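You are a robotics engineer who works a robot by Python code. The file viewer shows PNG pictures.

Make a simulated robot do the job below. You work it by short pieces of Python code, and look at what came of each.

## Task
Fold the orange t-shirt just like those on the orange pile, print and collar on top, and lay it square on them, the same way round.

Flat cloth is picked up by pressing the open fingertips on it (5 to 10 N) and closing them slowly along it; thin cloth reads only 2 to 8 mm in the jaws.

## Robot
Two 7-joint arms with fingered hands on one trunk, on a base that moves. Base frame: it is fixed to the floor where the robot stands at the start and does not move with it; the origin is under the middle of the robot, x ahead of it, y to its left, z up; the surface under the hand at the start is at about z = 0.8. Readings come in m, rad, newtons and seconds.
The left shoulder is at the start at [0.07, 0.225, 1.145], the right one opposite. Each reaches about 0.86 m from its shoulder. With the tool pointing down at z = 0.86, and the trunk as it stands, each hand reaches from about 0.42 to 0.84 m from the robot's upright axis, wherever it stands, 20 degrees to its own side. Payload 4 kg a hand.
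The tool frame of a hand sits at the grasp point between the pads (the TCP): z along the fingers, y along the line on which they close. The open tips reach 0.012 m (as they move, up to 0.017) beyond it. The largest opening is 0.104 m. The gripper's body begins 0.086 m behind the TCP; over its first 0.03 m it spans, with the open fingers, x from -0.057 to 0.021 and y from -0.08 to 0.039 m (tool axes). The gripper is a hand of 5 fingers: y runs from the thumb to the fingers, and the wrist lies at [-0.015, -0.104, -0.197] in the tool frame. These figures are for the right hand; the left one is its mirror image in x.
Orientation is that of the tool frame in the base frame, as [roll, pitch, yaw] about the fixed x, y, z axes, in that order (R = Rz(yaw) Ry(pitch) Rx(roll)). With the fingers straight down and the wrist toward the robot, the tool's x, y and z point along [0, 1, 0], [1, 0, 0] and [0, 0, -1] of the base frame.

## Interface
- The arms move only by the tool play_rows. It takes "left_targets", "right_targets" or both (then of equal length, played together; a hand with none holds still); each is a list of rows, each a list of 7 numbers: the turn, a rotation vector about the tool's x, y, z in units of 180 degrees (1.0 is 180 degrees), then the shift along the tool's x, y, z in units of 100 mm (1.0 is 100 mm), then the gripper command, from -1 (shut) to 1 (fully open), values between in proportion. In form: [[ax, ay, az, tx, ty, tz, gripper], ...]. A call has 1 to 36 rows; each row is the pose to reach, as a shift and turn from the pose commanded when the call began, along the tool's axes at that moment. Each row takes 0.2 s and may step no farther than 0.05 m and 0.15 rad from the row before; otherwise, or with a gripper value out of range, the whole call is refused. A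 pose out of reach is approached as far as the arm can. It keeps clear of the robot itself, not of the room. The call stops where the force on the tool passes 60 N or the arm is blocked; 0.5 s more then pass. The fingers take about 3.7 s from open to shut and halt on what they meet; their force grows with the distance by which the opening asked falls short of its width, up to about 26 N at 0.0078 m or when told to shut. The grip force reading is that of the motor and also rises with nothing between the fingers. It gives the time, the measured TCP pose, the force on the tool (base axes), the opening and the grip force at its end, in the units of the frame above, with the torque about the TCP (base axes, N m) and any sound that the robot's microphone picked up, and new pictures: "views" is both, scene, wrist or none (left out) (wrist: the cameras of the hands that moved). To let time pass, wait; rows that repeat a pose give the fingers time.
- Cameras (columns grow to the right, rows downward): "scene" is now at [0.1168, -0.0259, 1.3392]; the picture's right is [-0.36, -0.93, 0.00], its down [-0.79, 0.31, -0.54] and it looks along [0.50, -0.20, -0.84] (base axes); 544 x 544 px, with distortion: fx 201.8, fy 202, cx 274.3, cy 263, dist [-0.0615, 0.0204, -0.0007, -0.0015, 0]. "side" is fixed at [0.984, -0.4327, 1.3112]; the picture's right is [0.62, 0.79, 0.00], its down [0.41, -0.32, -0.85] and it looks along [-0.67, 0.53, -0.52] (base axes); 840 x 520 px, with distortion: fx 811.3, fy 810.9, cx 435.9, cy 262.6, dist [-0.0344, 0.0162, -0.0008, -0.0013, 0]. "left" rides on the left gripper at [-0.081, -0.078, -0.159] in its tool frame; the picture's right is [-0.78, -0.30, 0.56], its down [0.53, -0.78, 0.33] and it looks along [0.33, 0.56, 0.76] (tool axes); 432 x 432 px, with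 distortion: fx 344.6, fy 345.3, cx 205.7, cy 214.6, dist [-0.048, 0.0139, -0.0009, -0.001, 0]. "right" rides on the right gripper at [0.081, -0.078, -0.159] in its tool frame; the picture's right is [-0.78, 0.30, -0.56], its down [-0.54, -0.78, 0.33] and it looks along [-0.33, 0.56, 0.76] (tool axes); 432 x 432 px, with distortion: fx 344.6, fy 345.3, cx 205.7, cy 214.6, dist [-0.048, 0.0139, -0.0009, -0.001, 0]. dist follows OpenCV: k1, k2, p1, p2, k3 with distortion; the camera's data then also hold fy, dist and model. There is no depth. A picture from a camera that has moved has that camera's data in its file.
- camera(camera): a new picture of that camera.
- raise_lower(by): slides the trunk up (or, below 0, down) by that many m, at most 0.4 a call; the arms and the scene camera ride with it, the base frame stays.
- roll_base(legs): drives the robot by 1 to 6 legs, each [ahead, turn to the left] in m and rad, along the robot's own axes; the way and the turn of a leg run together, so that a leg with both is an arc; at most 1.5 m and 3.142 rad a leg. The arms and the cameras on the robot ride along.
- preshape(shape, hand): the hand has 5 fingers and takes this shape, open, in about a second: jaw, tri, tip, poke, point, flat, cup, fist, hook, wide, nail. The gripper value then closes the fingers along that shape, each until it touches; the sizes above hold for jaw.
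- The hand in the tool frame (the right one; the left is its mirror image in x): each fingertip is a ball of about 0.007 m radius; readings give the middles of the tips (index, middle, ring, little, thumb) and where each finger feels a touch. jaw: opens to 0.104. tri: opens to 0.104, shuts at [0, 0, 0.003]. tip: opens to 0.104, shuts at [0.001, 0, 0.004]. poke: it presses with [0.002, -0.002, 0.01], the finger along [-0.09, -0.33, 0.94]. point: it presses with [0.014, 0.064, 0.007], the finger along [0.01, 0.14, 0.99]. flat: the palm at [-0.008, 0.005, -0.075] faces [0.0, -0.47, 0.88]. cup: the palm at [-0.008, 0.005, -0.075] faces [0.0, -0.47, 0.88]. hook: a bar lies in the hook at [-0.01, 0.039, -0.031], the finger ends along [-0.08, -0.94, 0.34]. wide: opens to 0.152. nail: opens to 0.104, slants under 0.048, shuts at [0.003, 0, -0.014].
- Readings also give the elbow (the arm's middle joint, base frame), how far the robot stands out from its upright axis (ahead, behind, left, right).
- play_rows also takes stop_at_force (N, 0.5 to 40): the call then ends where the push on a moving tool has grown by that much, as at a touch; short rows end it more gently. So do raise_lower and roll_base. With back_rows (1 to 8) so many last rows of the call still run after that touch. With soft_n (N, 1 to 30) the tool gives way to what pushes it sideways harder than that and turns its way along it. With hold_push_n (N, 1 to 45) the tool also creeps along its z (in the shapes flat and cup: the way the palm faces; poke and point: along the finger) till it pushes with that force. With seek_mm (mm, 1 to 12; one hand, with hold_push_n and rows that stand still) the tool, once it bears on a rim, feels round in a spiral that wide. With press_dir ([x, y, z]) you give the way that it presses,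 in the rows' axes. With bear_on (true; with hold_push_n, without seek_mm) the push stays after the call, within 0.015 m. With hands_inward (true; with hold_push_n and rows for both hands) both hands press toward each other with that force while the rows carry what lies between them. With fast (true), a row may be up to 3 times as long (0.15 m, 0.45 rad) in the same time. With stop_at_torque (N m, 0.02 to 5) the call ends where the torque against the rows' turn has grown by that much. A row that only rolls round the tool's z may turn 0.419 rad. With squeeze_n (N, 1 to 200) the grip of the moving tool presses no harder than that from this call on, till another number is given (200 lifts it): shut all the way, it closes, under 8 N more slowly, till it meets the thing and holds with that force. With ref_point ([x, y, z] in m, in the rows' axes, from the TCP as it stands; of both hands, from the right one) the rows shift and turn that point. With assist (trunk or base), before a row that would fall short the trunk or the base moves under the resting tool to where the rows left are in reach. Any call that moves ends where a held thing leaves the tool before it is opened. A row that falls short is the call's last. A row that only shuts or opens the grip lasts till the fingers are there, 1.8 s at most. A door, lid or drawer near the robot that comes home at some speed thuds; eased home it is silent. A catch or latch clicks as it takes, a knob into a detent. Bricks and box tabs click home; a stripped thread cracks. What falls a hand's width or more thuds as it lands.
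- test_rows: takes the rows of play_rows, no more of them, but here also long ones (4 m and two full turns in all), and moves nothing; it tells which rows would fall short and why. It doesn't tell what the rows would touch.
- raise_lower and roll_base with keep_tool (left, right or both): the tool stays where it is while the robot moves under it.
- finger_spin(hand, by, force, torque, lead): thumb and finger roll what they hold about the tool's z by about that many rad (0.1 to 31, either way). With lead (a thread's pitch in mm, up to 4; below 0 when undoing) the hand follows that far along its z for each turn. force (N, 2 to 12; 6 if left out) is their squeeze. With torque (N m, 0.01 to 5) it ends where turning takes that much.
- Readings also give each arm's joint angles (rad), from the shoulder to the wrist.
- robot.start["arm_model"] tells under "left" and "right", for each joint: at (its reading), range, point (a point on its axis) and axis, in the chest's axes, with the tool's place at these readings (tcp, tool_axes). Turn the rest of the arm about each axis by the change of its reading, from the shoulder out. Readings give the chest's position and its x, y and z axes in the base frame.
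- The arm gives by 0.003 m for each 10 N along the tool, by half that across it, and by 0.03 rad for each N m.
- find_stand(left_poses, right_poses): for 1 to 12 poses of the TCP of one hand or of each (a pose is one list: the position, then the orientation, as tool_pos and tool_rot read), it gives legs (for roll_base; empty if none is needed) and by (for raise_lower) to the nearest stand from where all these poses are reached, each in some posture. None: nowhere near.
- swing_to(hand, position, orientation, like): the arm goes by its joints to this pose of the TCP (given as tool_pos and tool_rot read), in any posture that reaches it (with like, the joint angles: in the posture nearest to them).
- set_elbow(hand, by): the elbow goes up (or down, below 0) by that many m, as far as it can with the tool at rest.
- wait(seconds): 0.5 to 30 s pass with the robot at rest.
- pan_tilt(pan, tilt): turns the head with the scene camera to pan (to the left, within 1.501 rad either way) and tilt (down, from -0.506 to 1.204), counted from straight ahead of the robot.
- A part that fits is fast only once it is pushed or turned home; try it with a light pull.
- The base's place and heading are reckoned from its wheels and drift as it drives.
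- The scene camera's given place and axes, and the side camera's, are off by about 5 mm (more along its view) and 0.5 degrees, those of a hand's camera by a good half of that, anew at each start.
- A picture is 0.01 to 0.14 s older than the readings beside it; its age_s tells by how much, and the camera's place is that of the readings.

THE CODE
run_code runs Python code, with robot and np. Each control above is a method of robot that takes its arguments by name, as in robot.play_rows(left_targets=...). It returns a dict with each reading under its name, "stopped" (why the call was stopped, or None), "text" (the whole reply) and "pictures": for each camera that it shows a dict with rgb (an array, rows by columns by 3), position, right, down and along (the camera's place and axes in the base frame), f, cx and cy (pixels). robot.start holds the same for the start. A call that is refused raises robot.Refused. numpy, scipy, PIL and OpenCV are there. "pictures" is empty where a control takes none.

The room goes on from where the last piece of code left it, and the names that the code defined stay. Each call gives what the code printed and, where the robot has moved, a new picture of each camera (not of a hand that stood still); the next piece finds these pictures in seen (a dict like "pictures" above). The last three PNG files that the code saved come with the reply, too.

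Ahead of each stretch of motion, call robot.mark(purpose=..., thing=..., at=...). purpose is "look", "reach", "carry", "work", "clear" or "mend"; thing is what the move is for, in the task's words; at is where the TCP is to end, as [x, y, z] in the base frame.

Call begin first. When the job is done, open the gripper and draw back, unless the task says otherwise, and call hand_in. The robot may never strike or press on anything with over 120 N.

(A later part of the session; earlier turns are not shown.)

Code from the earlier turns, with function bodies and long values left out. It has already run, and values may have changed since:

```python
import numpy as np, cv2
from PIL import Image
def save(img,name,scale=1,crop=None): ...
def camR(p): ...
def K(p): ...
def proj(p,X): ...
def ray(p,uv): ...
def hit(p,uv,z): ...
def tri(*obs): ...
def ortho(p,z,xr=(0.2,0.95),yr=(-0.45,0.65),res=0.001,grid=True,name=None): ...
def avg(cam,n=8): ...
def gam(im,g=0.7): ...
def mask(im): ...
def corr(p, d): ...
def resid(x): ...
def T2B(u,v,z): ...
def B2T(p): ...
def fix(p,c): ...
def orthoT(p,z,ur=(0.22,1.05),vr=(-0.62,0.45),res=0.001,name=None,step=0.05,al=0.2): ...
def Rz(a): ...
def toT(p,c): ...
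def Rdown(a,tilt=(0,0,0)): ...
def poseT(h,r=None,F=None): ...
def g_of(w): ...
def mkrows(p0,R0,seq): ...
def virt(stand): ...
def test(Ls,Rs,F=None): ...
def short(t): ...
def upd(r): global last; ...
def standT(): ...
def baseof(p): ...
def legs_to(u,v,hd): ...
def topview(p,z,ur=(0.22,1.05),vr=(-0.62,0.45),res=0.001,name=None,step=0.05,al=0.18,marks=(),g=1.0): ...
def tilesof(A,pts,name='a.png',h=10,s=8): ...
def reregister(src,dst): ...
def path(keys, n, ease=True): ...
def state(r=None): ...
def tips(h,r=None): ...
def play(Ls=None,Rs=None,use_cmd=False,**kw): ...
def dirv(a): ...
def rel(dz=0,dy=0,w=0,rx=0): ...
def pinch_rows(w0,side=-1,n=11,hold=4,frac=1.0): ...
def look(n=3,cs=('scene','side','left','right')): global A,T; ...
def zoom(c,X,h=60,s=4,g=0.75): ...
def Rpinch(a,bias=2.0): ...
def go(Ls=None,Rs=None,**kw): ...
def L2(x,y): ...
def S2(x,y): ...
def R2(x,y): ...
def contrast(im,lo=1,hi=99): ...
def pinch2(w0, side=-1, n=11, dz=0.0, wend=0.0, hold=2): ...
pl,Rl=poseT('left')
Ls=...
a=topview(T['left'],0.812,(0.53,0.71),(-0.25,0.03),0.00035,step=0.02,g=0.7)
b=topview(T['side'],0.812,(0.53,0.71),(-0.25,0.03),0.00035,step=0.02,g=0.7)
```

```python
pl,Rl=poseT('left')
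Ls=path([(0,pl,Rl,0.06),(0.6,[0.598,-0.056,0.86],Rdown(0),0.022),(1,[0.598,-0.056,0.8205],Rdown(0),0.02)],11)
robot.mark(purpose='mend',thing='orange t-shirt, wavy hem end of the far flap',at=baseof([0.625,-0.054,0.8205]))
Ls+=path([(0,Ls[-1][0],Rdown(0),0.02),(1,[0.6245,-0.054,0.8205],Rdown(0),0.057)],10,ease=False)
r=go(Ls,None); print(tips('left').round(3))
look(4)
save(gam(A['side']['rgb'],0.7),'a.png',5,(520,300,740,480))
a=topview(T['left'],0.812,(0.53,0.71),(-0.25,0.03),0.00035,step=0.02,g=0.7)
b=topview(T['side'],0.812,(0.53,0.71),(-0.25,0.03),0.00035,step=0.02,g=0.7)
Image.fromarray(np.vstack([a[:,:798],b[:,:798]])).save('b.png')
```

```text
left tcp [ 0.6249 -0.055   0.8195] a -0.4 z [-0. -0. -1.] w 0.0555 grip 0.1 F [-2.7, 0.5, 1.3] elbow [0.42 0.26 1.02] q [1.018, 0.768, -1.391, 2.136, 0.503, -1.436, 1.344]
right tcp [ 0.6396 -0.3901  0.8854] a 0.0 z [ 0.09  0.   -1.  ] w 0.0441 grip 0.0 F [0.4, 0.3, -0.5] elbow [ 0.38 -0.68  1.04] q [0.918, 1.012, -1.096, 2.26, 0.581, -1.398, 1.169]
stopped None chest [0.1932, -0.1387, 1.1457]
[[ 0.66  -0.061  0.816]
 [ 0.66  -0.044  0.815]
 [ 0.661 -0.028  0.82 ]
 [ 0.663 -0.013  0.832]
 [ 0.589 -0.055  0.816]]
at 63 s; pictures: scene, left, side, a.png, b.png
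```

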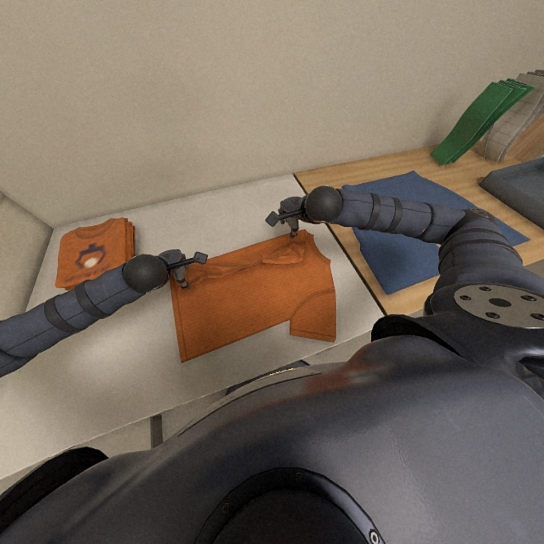

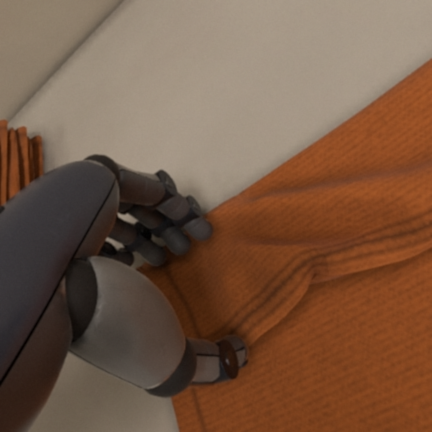

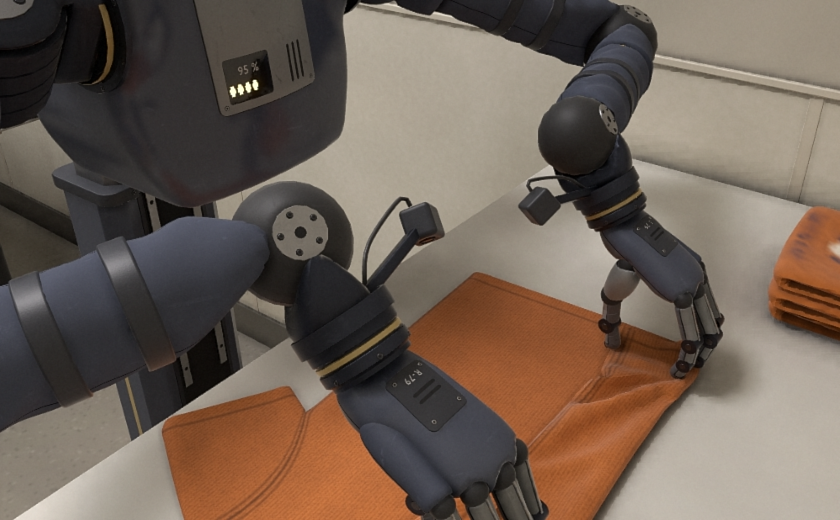

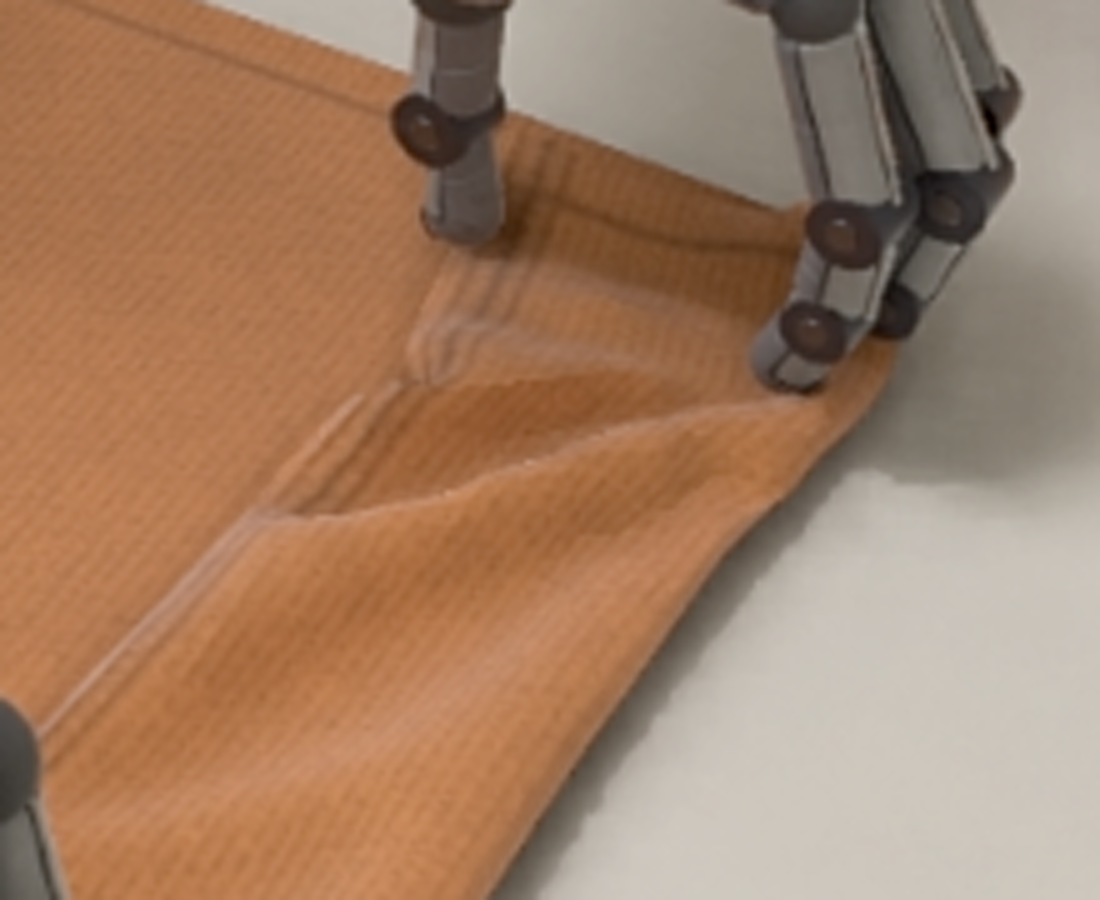

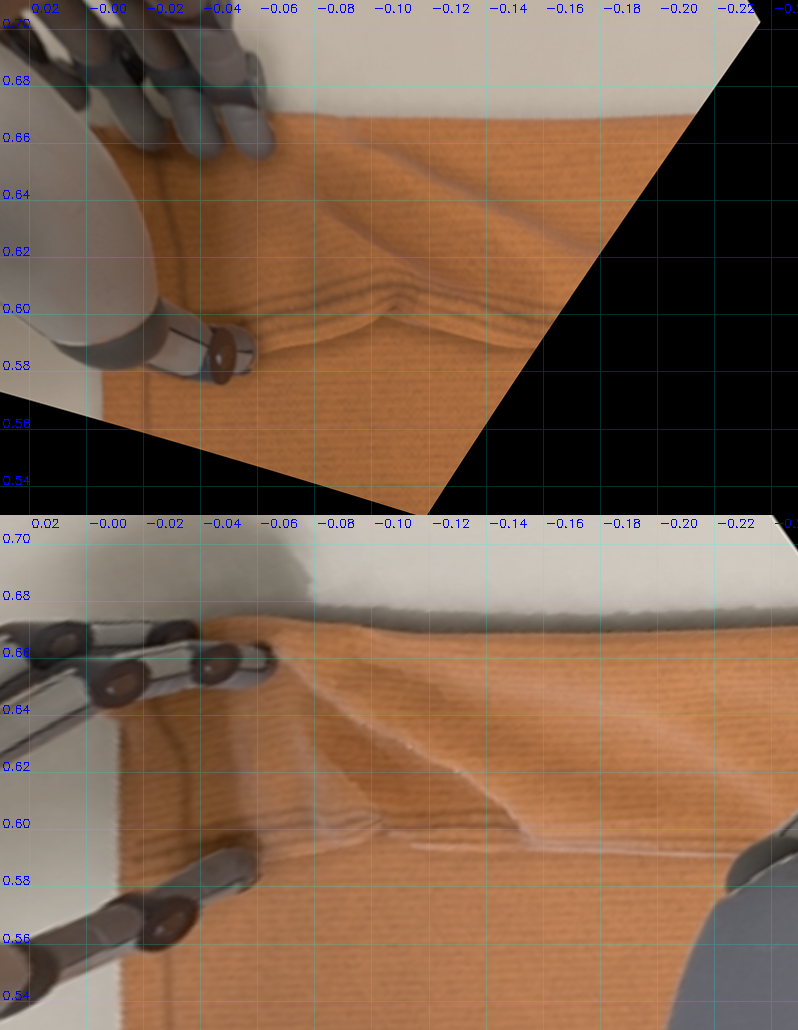

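```python
pl,Rl=poseT('left')
Ls=path([(0,pl,Rl,0.057),(0.35,pl+[0,0,0.025],Rdown(0),0.057),(1,[0.62,-0.055,0.885],Rdown(-35),0.06)],9)
robot.mark(purpose='clear',thing='orange t-shirt',at=baseof(Ls[-1][0]))
r=go(Ls,None)
look(4); Tpre=dict(T)
topview(T['scene'],0.806,(0.25,0.8),(-0.6,0.05),0.0006,name='a.png',step=0.02)
s=standT(); print(s)
robot.mark(purpose='reach',thing='orange t-shirt, near hem corner and near sleeve',at=baseof([0.35,-0.385,0.815]))
r=upd(robot.roll_base(legs=[[-0.06-s[0],0]])); state(); print(standT())
look(6)
topview(T['scene'],0.806,(0.25,0.8),(-0.6,0.05),0.0006,name='b.png',step=0.02)
topview(T['side'],0.806,(0.25,0.8),(-0.6,0.05),0.0006,name='c.png',step=0.02)
```

```text
left tcp [ 0.62   -0.0543  0.8853] a -34.8 z [ 0. -0. -1.] w 0.0593 grip 0.0 F [-0.2, 2.4, -0.3] elbow [0.41 0.3  1.07] q [1.183, 0.939, -1.337, 2.159, 0.963, -1.089, 0.653]
right tcp [ 0.6396 -0.3901  0.8855] a 0.0 z [ 0.09  0.   -1.  ] w 0.0441 grip 0.0 F [1.1, 0.3, -0.2] elbow [ 0.38 -0.68  1.04] q [0.92, 1.012, -1.094, 2.26, 0.583, -1.4, 1.168]
stopped None chest [0.1932, -0.1387, 1.1451]
[ 0.1446958  -0.18220473  0.5707833 ]
left tcp [ 0.4123 -0.056   0.8841] a -34.6 z [-0. -0. -1.] w 0.0593 grip 0.1 F [-0.4, 1.7, -0.3] elbow [0.2  0.29 1.07] q [1.183, 0.939, -1.337, 2.159, 0.962, -1.089, 0.654]
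right tcp [ 0.4322 -0.3917  0.8842] a 0.1 z [ 0.09  0.   -1.  ] w 0.0441 grip 0.0 F [0.3, -0.3, -0.4] elbow [ 0.17 -0.68  1.04] q [0.92, 1.012, -1.096, 2.26, 0.581, -1.4, 1.169]
stopped None chest [-0.0054, -0.1975, 1.145]
[-0.06664419 -0.18469662  0.97185376]
at 67 s; pictures: scene, right, left, side, a.png, b.png, c.png
```

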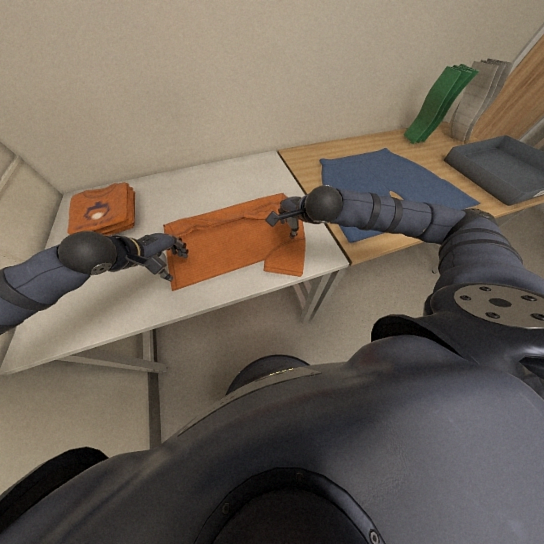

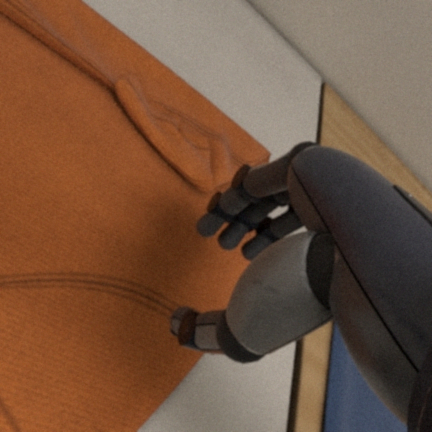

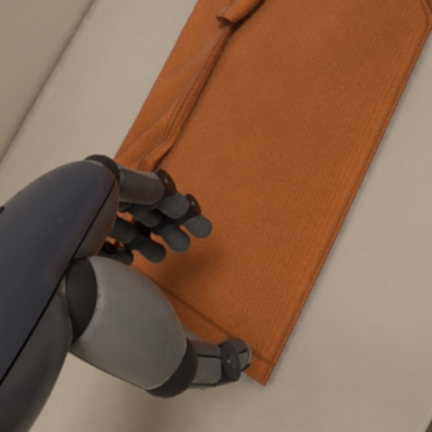

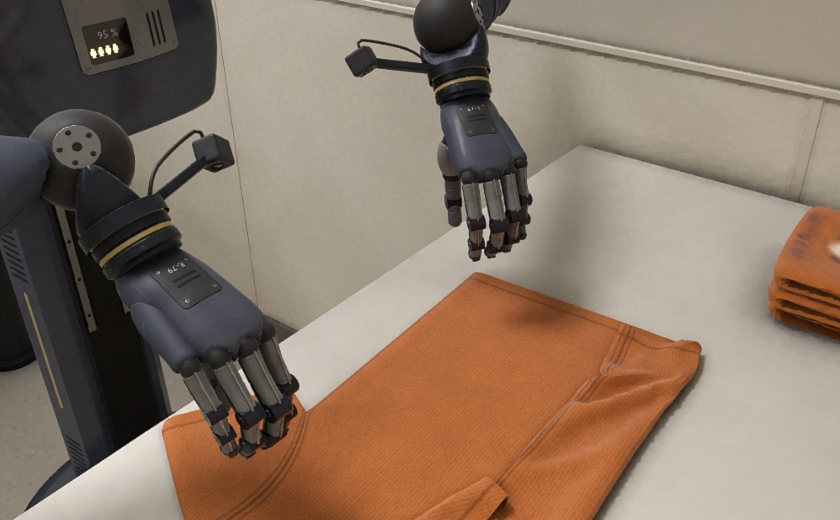

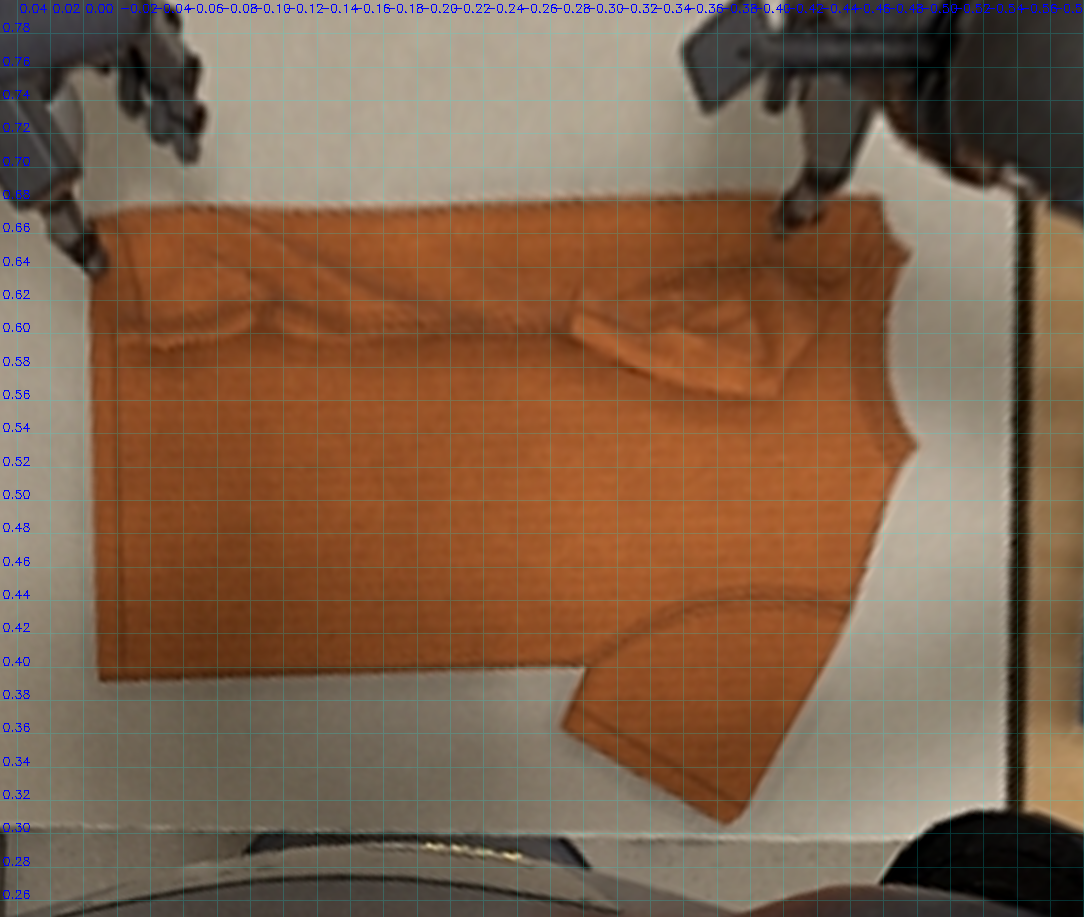

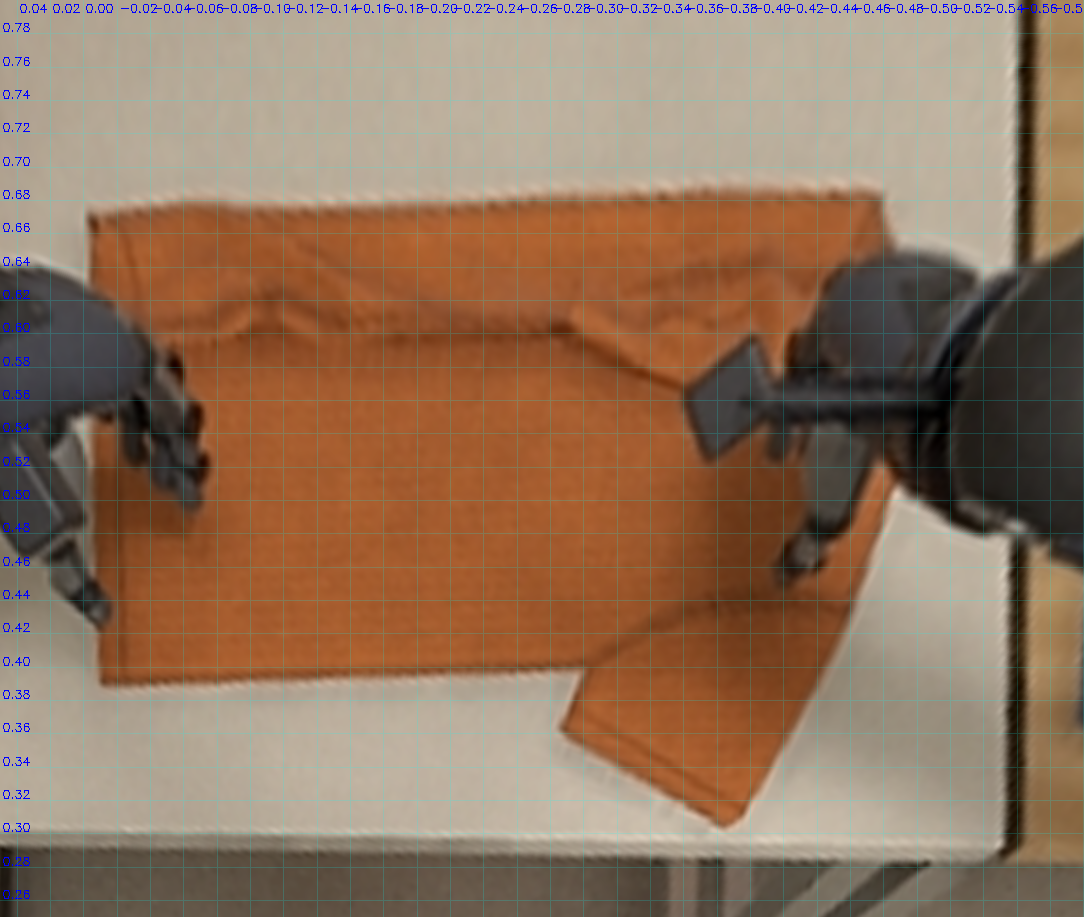

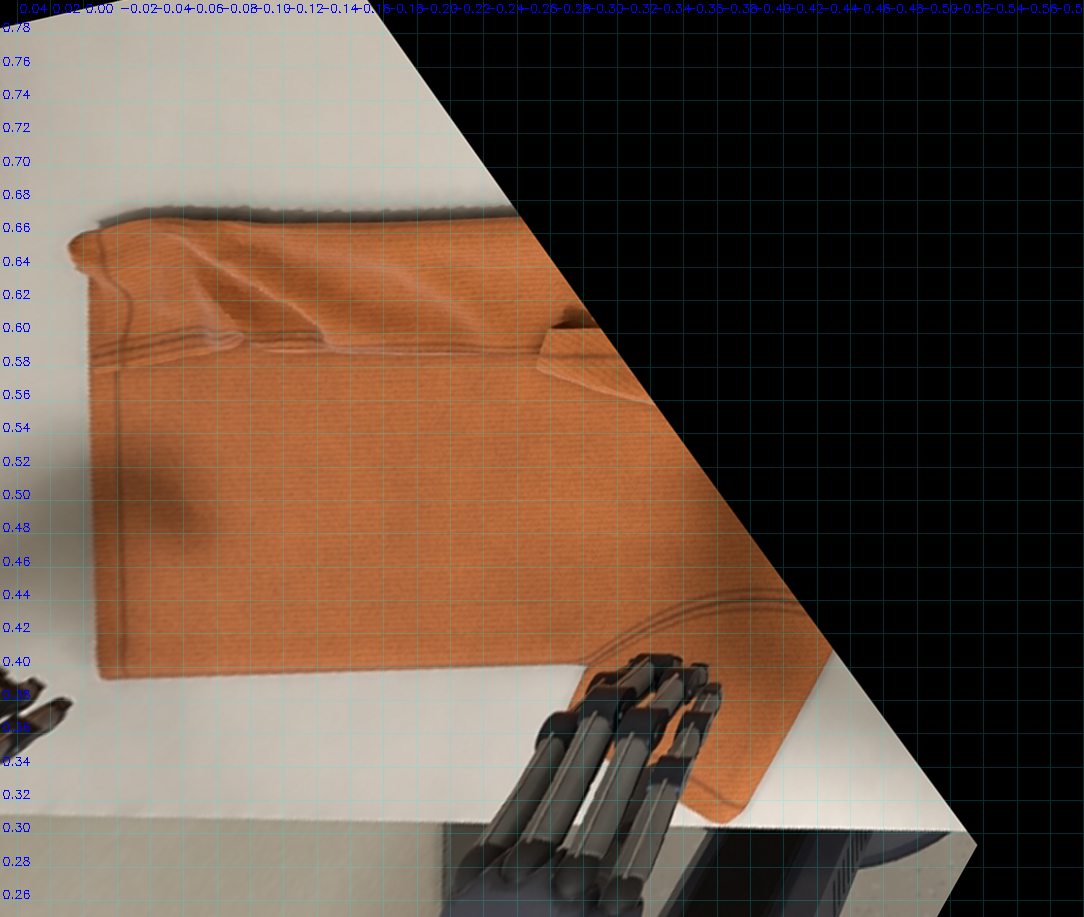

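```python
W3=0.056; aL=-88; aR=14
gL=np.array([0.4035,-0.057,0]); gR=np.array([0.350,-0.3765,0])
pl,Rl=poseT('left'); pr,Rr_=poseT('right')
Ls=path([(0,pl,Rl,0.059),(0.7,gL+[0,0,0.85],Rpinch(aL,1.5),W3),(1,gL+[0,0,0.822],Rpinch(aL,1.5),W3)],13)
Rs=path([(0,pr,Rr_,0.044),(0.7,gR+[0,0,0.85],Rpinch(aR,1.5),W3),(1,gR+[0,0,0.822],Rpinch(aR,1.5),W3)],13)
L2_=[([0.404,-0.082,0.812],Rdown(aL),0),([0.425,-0.082,0.86],Rdown(aL,(0,10,0)),0),([0.465,-0.082,0.875],Rdown(aL,(0,22,0)),0)]
R2_=[([0.374,-0.371,0.812],Rdown(aR),0),([0.40,-0.371,0.885],Rdown(aR,(0,10,0)),0),([0.47,-0.371,0.915],Rdown(aR,(0,22,0)),0)]
print(short(test(Ls+L2_,Rs+R2_)))
for su in (0.03,0.06,0.09):
  for tl,tr in ((50,45),(60,35),(60,55)):
    print(su,tl,tr,short(test([L2_[-1],([0.533,-0.082,0.85],Rdown(aL,(0,tl,0)),0)],[R2_[-1],([0.589,-0.366,0.85],Rdown(aR,(0,tr,0)),0)],virt((su,-0.185,1)))))
```

```text
every row is in reach
0.03 50 45 every row is in reach
0.03 60 35 every row is in reach
0.03 60 55 every row is in reach
0.06 50 45 every row is in reach
0.06 60 35 every row is in reach
0.06 60 55 every row is in reach
0.09 50 45 every row is in reach
0.09 60 35 every row is in reach
0.09 60 55 every row is in reach
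at 67 s; pictures: scene, side
```

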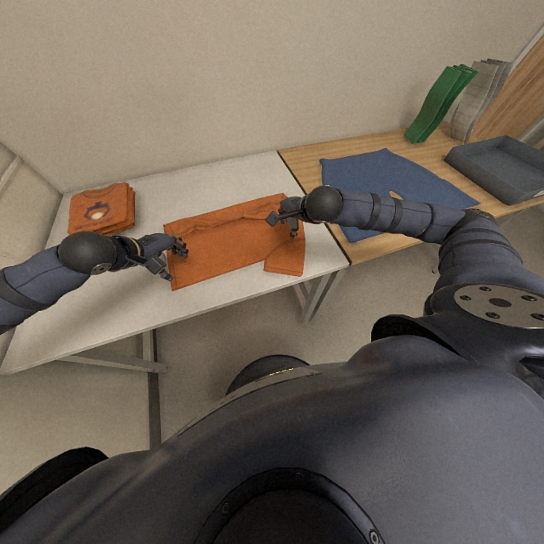

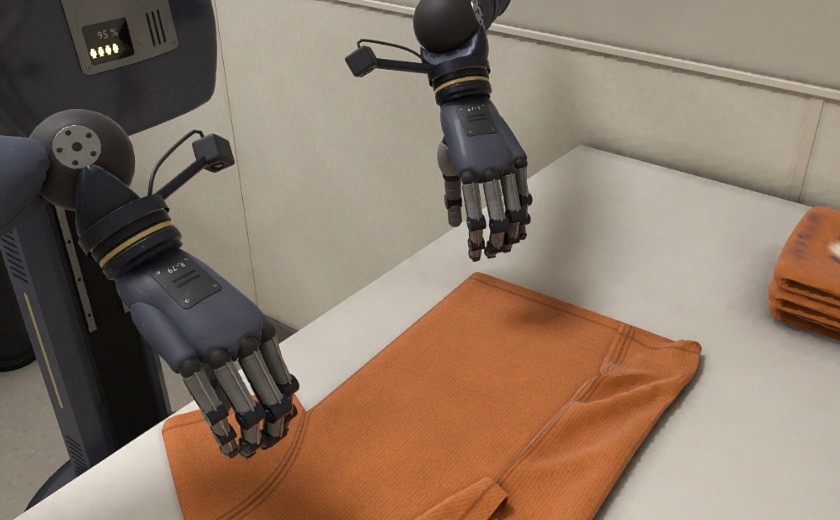

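```python
robot.mark(purpose='reach',thing='orange t-shirt, near hem corner and near sleeve',at=baseof(gR+[0,0,0.814]))
r=go(Ls,Rs)
rows=[rel(0.004,0,W3),rel(0.006,0,W3)]+[rel(0.006,0,W3)]*4
r=upd(robot.play_rows(left_targets=rows,right_targets=rows,hold_push_n=6)); state()
print(tips('left').round(4),tips('right').round(4))
look(4)
a=topview(T['left'],0.8035,(0.33,0.49),(-0.13,0.03),0.0003,step=0.02,marks=list(tips('left')))
b=topview(T['right'],0.8035,(0.28,0.44),(-0.44,-0.28),0.0003,step=0.02,marks=list(tips('right')))
Image.fromarray(np.hstack([a[:530],b[:530]])).save('a.png')
```

```text
left tcp [ 0.4024 -0.0571  0.8231] a -87.9 z [ 0.01 -0.03 -1.  ] w 0.0566 grip 0.0 F [0.5, 1.3, 2.6] elbow [0.2  0.28 1.05] q [1.122, 0.88, -1.375, 1.798, 1.726, -0.967, -0.81]
right tcp [ 0.3484 -0.3765  0.8226] a 13.9 z [ 0.02  0.   -1.  ] w 0.0555 grip 0.0 F [0.4, -0.4, 0.8] elbow [ 0.12 -0.7   1.03] q [0.73, 1.126, -1.182, 2.398, 0.476, -1.204, 1.087]
stopped None chest [-0.0074, -0.1981, 1.145]
left tcp [ 0.4018 -0.0569  0.8139] a -88.0 z [ 0.01 -0.03 -1.  ] w 0.0566 grip 0.1 F [-2.3, 1.6, 3.0] elbow [0.2  0.28 1.05] q [1.105, 0.873, -1.381, 1.787, 1.717, -0.955, -0.822]
right tcp [ 0.3482 -0.3759  0.8142] a 14.0 z [ 0.02  0.   -1.  ] w 0.0559 grip 0.1 F [2.3, 0.0, 5.8] elbow [ 0.12 -0.7   1.03] q [0.71, 1.121, -1.189, 2.381, 0.456, -1.187, 1.089]
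stopped None chest [-0.0081, -0.1981, 1.1451]
[[ 0.3968 -0.0916  0.8108]
 [ 0.4144 -0.0929  0.811 ]
 [ 0.4315 -0.0919  0.8152]
 [ 0.4451 -0.0913  0.8266]
 [ 0.4005 -0.021   0.8099]] [[ 0.3804 -0.3608  0.8103]
 [ 0.3845 -0.3774  0.8109]
 [ 0.3886 -0.3945  0.8142]
 [ 0.3945 -0.4081  0.8274]
 [ 0.3129 -0.3843  0.8105]]
at 72 s; pictures: scene, right, left, side, a.png
```

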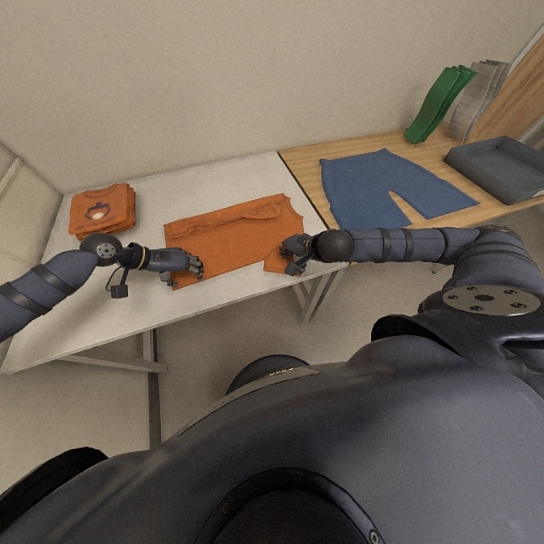

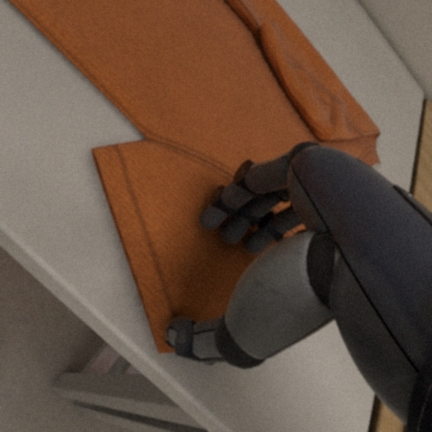

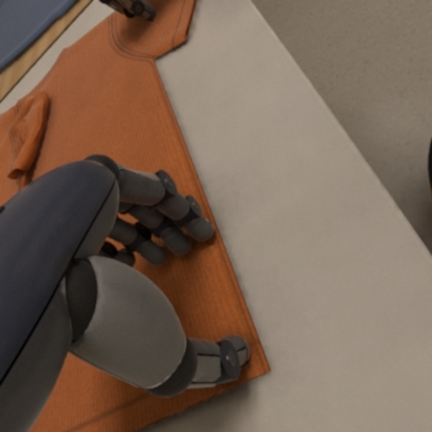

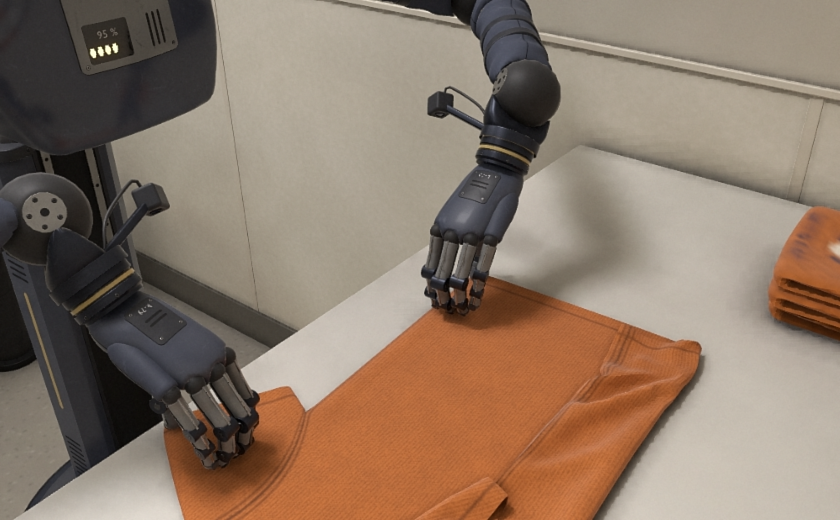

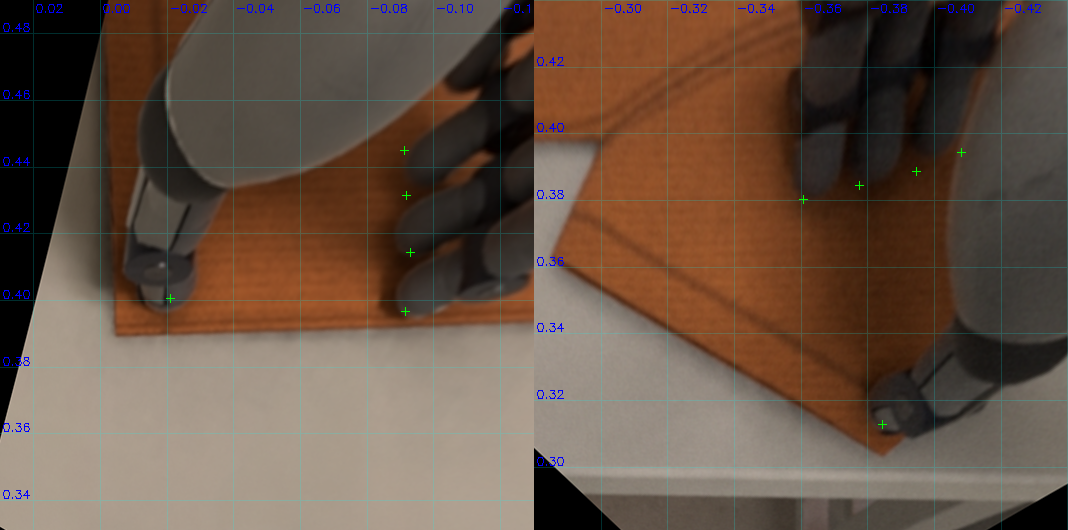

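```python
rows=[rel(0,0,W3)]*2+pinch2(W3,side=+1,n=13)
robot.mark(purpose='work',thing='orange t-shirt, pinch near hem corner and near sleeve',at=baseof([0.373,-0.37,0.813]))
r=upd(robot.play_rows(left_targets=rows,right_targets=rows,hold_push_n=7,squeeze_n=12)); state(); print(r['left_fingertips'],r['right_fingertips'])
look(4)
Image.fromarray(np.hstack([zoom('left',poseT('left')[0],110),zoom('right',poseT('right')[0],110)])).save('a.png')
topview(T['scene'],0.806,(0.25,0.8),(-0.6,0.05),0.0006,name='b.png',step=0.02)
```

```text
left tcp [ 0.4026 -0.0819  0.8106] a -88.0 z [ 0.01 -0.03 -1.  ] w 0.0156 grip 11.7 F [-1.0, 3.6, 7.4] elbow [0.22 0.27 1.04] q [1.103, 0.813, -1.389, 1.778, 1.669, -0.937, -0.763]
right tcp [ 0.3731 -0.3694  0.812 ] a 14.0 z [ 0.03  0.01 -1.  ] w 0.0144 grip 12.3 F [-1.6, 1.0, 8.1] elbow [ 0.13 -0.69  1.02] q [0.735, 1.063, -1.178, 2.302, 0.475, -1.175, 1.054]
stopped None chest [-0.0094, -0.1982, 1.1451]
[[-0.0061, 0.0098, 0.0024], [0.0109, 0.0127, 0.0023], [0.0287, 0.0105, 0.0009], [0.0433, 0.0126, -0.0117], [-0.0013, -0.0043, -0.0013]] [[0.0047, 0.0116, 0.0026], [-0.011, 0.013, 0.0016], [-0.0272, 0.0107, 0.0007], [-0.0428, 0.0133, -0.0125], [0.0012, -0.0044, 0.0006]]
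at 76 s; pictures: scene, right, left, side, a.png, b.png
```

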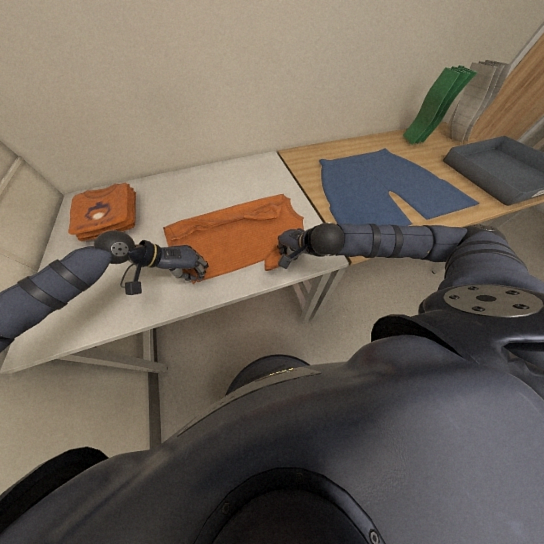

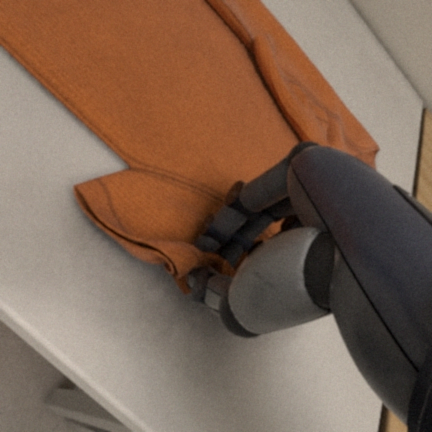

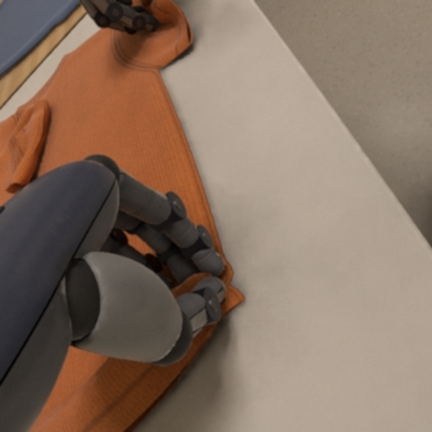

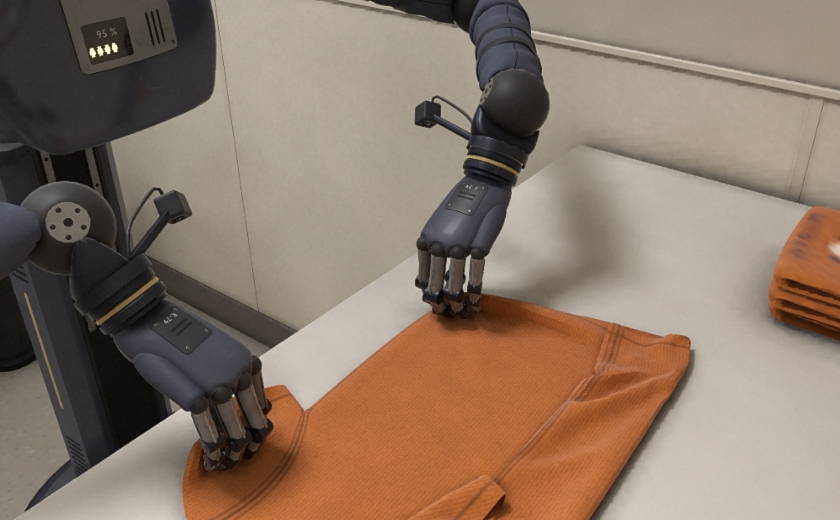

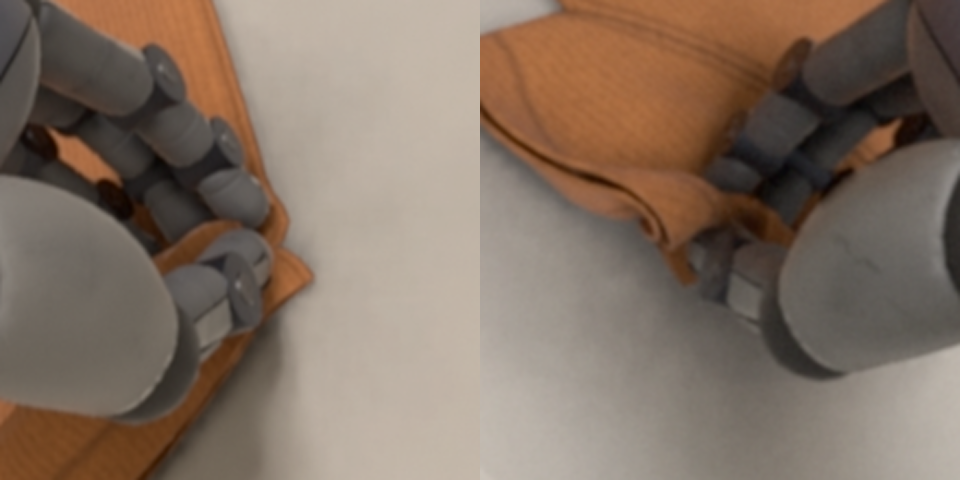

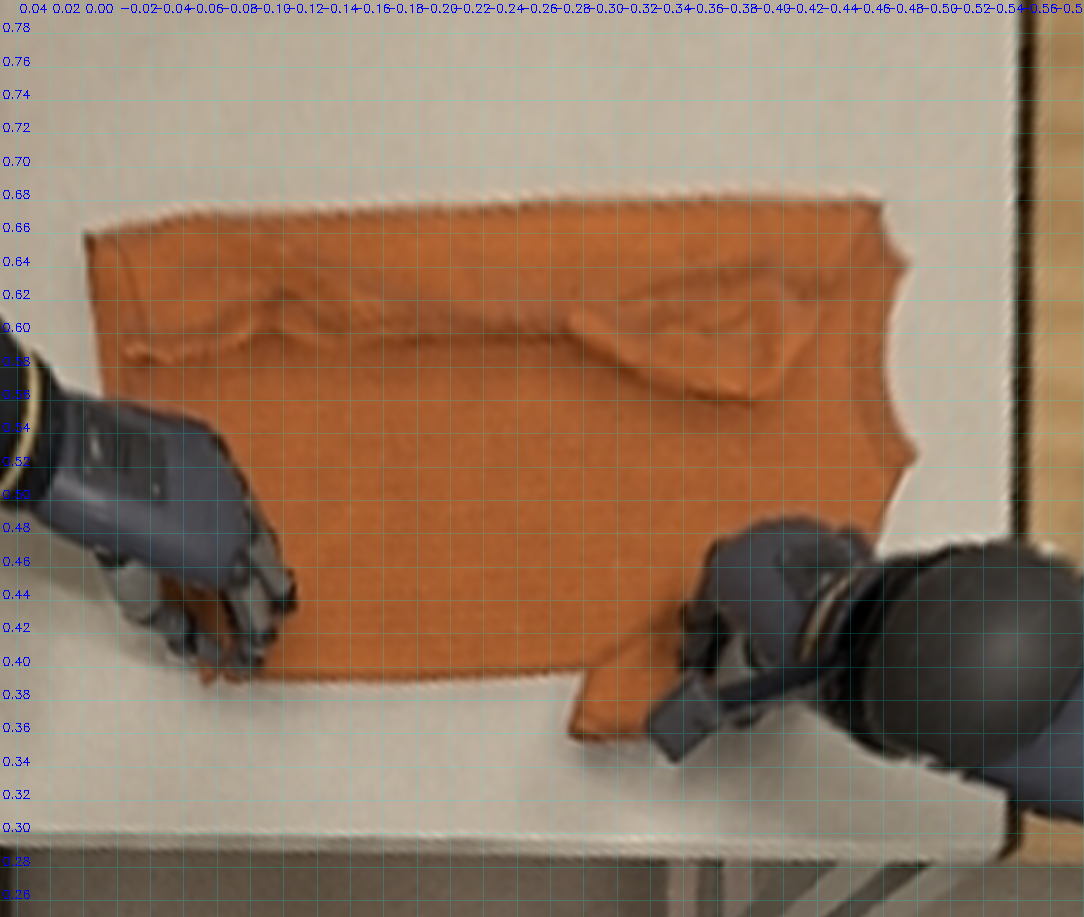

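```python
pl,Rl=poseT('left'); pr,Rr_=poseT('right')
Ls=path([(0,pl,Rl,0),(0.35,[0.410,-0.081,0.843],Rdown(aL,(0,7,0)),0),(0.7,[0.437,-0.080,0.868],Rdown(aL,(0,16,0)),0),(1,[0.467,-0.079,0.875],Rdown(aL,(0,24,0)),0)],13)
Rs=path([(0,pr,Rr_,0),(0.35,[0.384,-0.369,0.860],Rdown(aR,(0,7,0)),0),(0.7,[0.425,-0.368,0.900],Rdown(10,(0,16,0)),0),(1,[0.475,-0.367,0.912],Rdown(8,(0,24,0)),0)],13)
robot.mark(purpose='work',thing='orange t-shirt, fold the near side in',at=baseof([0.585,-0.364,0.85]))
r=go(Ls,Rs)
look(4)
save(gam(A['side']['rgb'],0.7),'a.png',2.5,(200,220,740,520))
topview(T['scene'],0.806,(0.25,0.8),(-0.6,0.05),0.0006,name='b.png',step=0.02)
```

```text
left tcp [ 0.4678 -0.0804  0.8706] a -88.1 z [-0.41  0.   -0.91] w 0.0099 grip 11.7 F [-0.4, -1.5, 1.1] elbow [0.29 0.18 1.06] q [1.267, 0.485, -1.318, 1.108, 2.021, -1.48, -0.857]
right tcp [ 0.4763 -0.3678  0.9071] a 8.6 z [-0.41 -0.   -0.91] w 0.008 grip 12.0 F [1.3, 1.0, -0.9] elbow [ 0.25 -0.61  1.06] q [1.185, 0.721, -1.077, 1.682, 1.187, -1.616, 0.731]
stopped None chest [-0.0075, -0.1981, 1.1452]
at 79 s; pictures: scene, right, left, side, a.png, b.png
```

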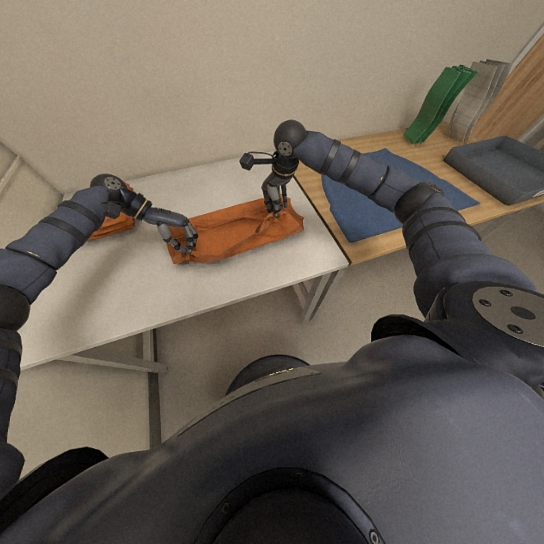

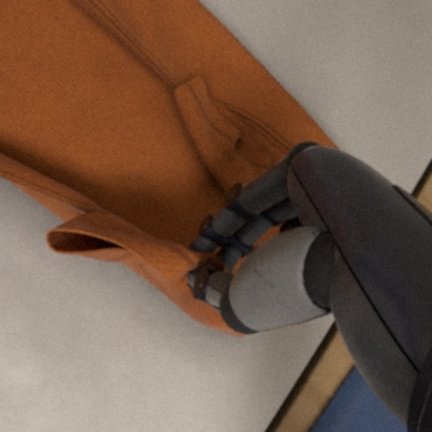

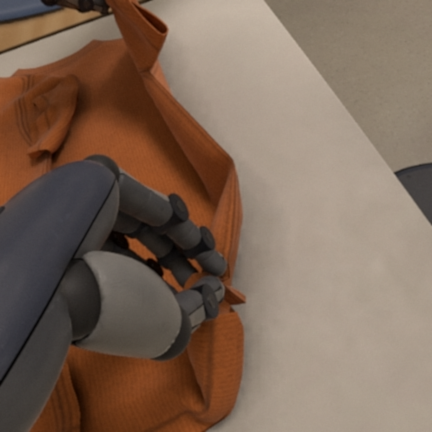

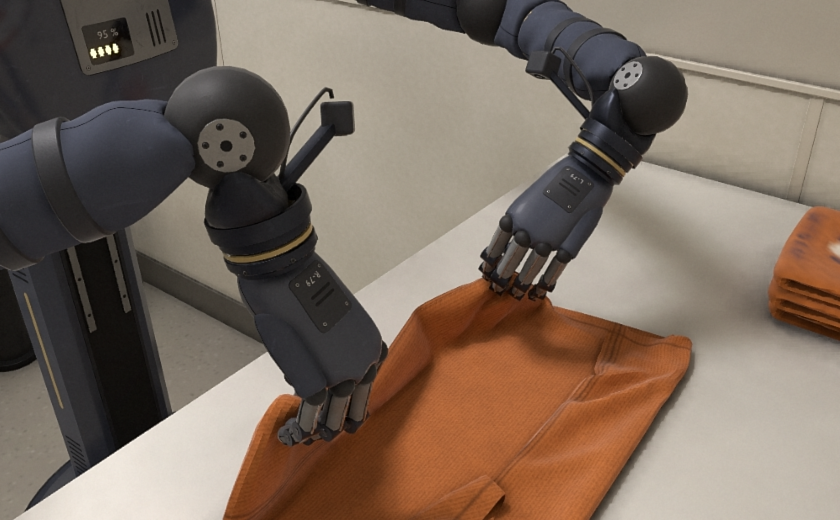

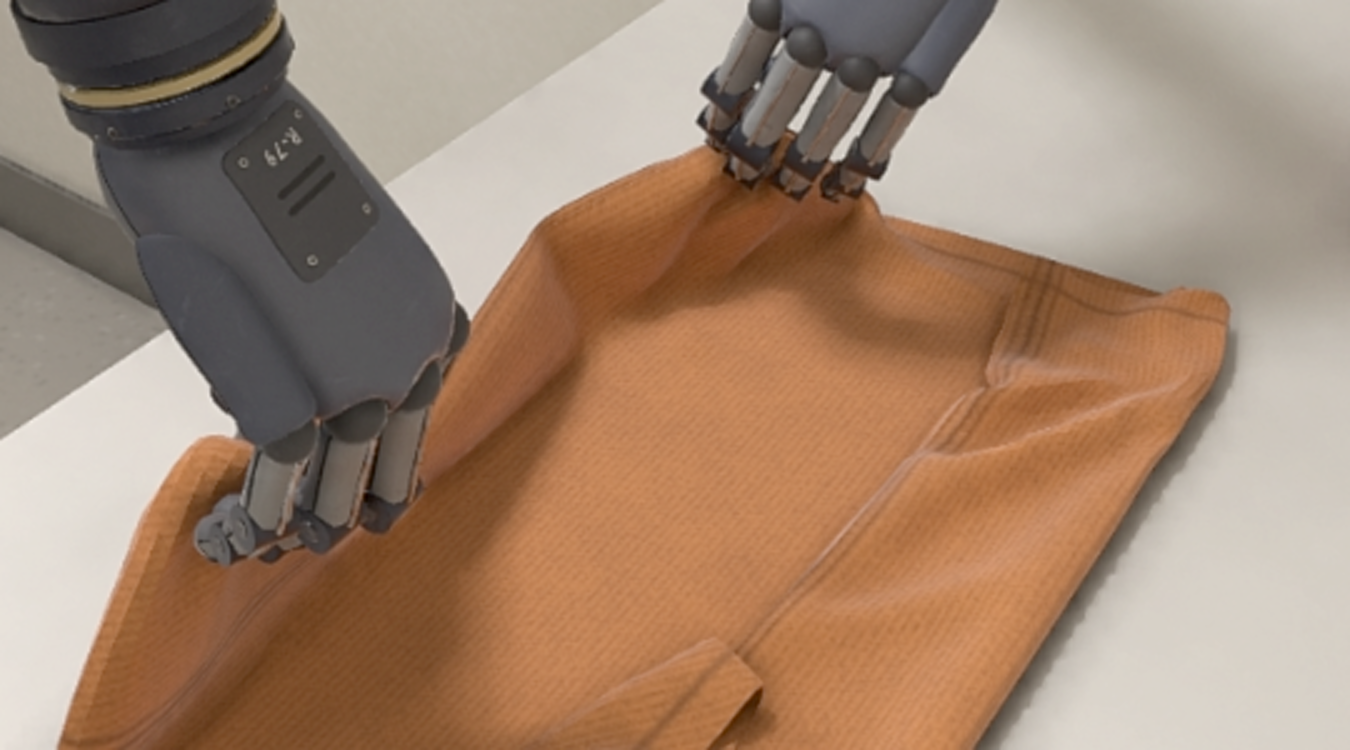

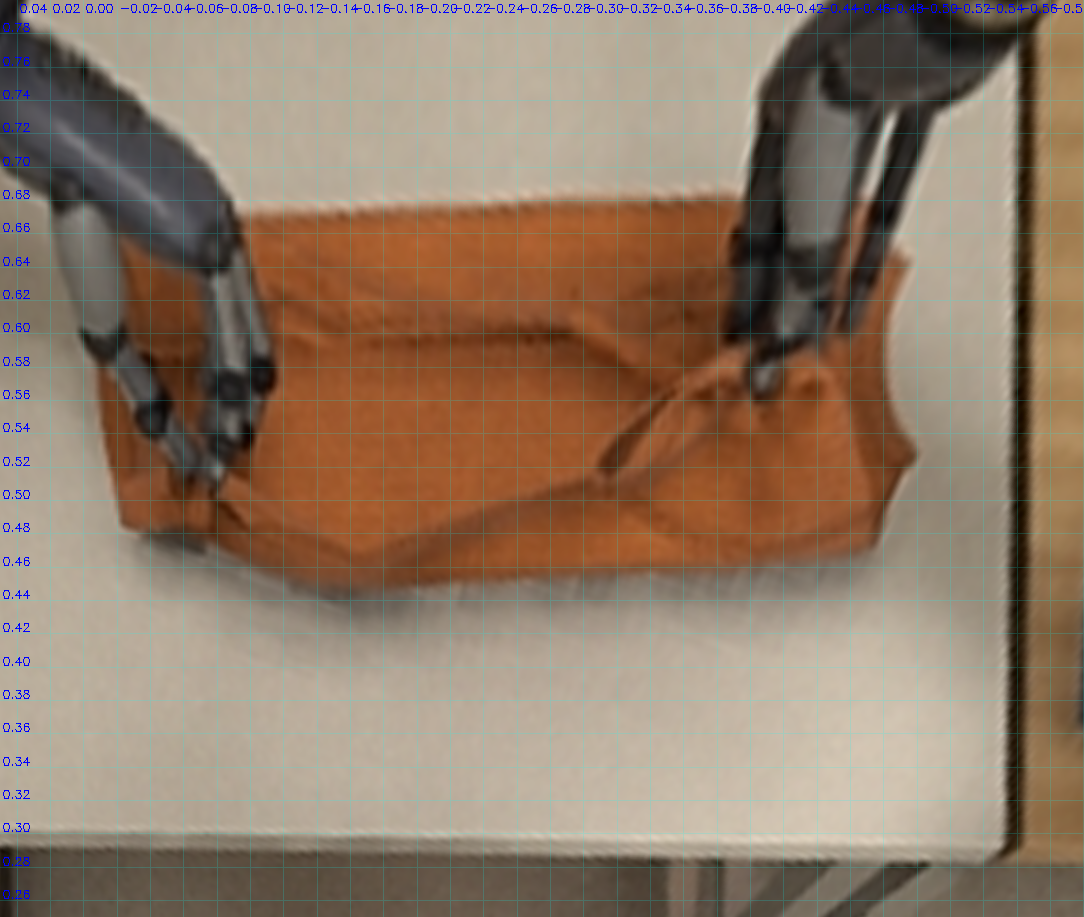

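```python
r=upd(robot.roll_base(legs=[[0.14,0]],keep_tool='both')); state(); print(standT())
look(4)
topview(T['scene'],0.806,(0.25,0.8),(-0.6,0.05),0.0006,name='b.png',step=0.02)
```

```text
left tcp [ 0.4685 -0.0806  0.8698] a -88.2 z [-0.42  0.   -0.91] w 0.0099 grip 11.7 F [-1.5, 0.5, 0.9] elbow [0.37 0.27 1.05] q [1.168, 0.803, -1.351, 1.796, 1.974, -1.248, -0.557]
right tcp [ 0.4759 -0.3678  0.907 ] a 8.5 z [-0.41  0.   -0.91] w 0.008 grip 12.0 F [3.1, 0.9, -0.8] elbow [ 0.33 -0.67  1.05] q [1.047, 0.955, -1.026, 2.232, 1.229, -1.665, 1.037]
stopped None chest [0.1267, -0.1571, 1.1457]
[ 0.07827228 -0.18546157  0.5707833 ]
at 82 s; pictures: scene, side, b.png
```

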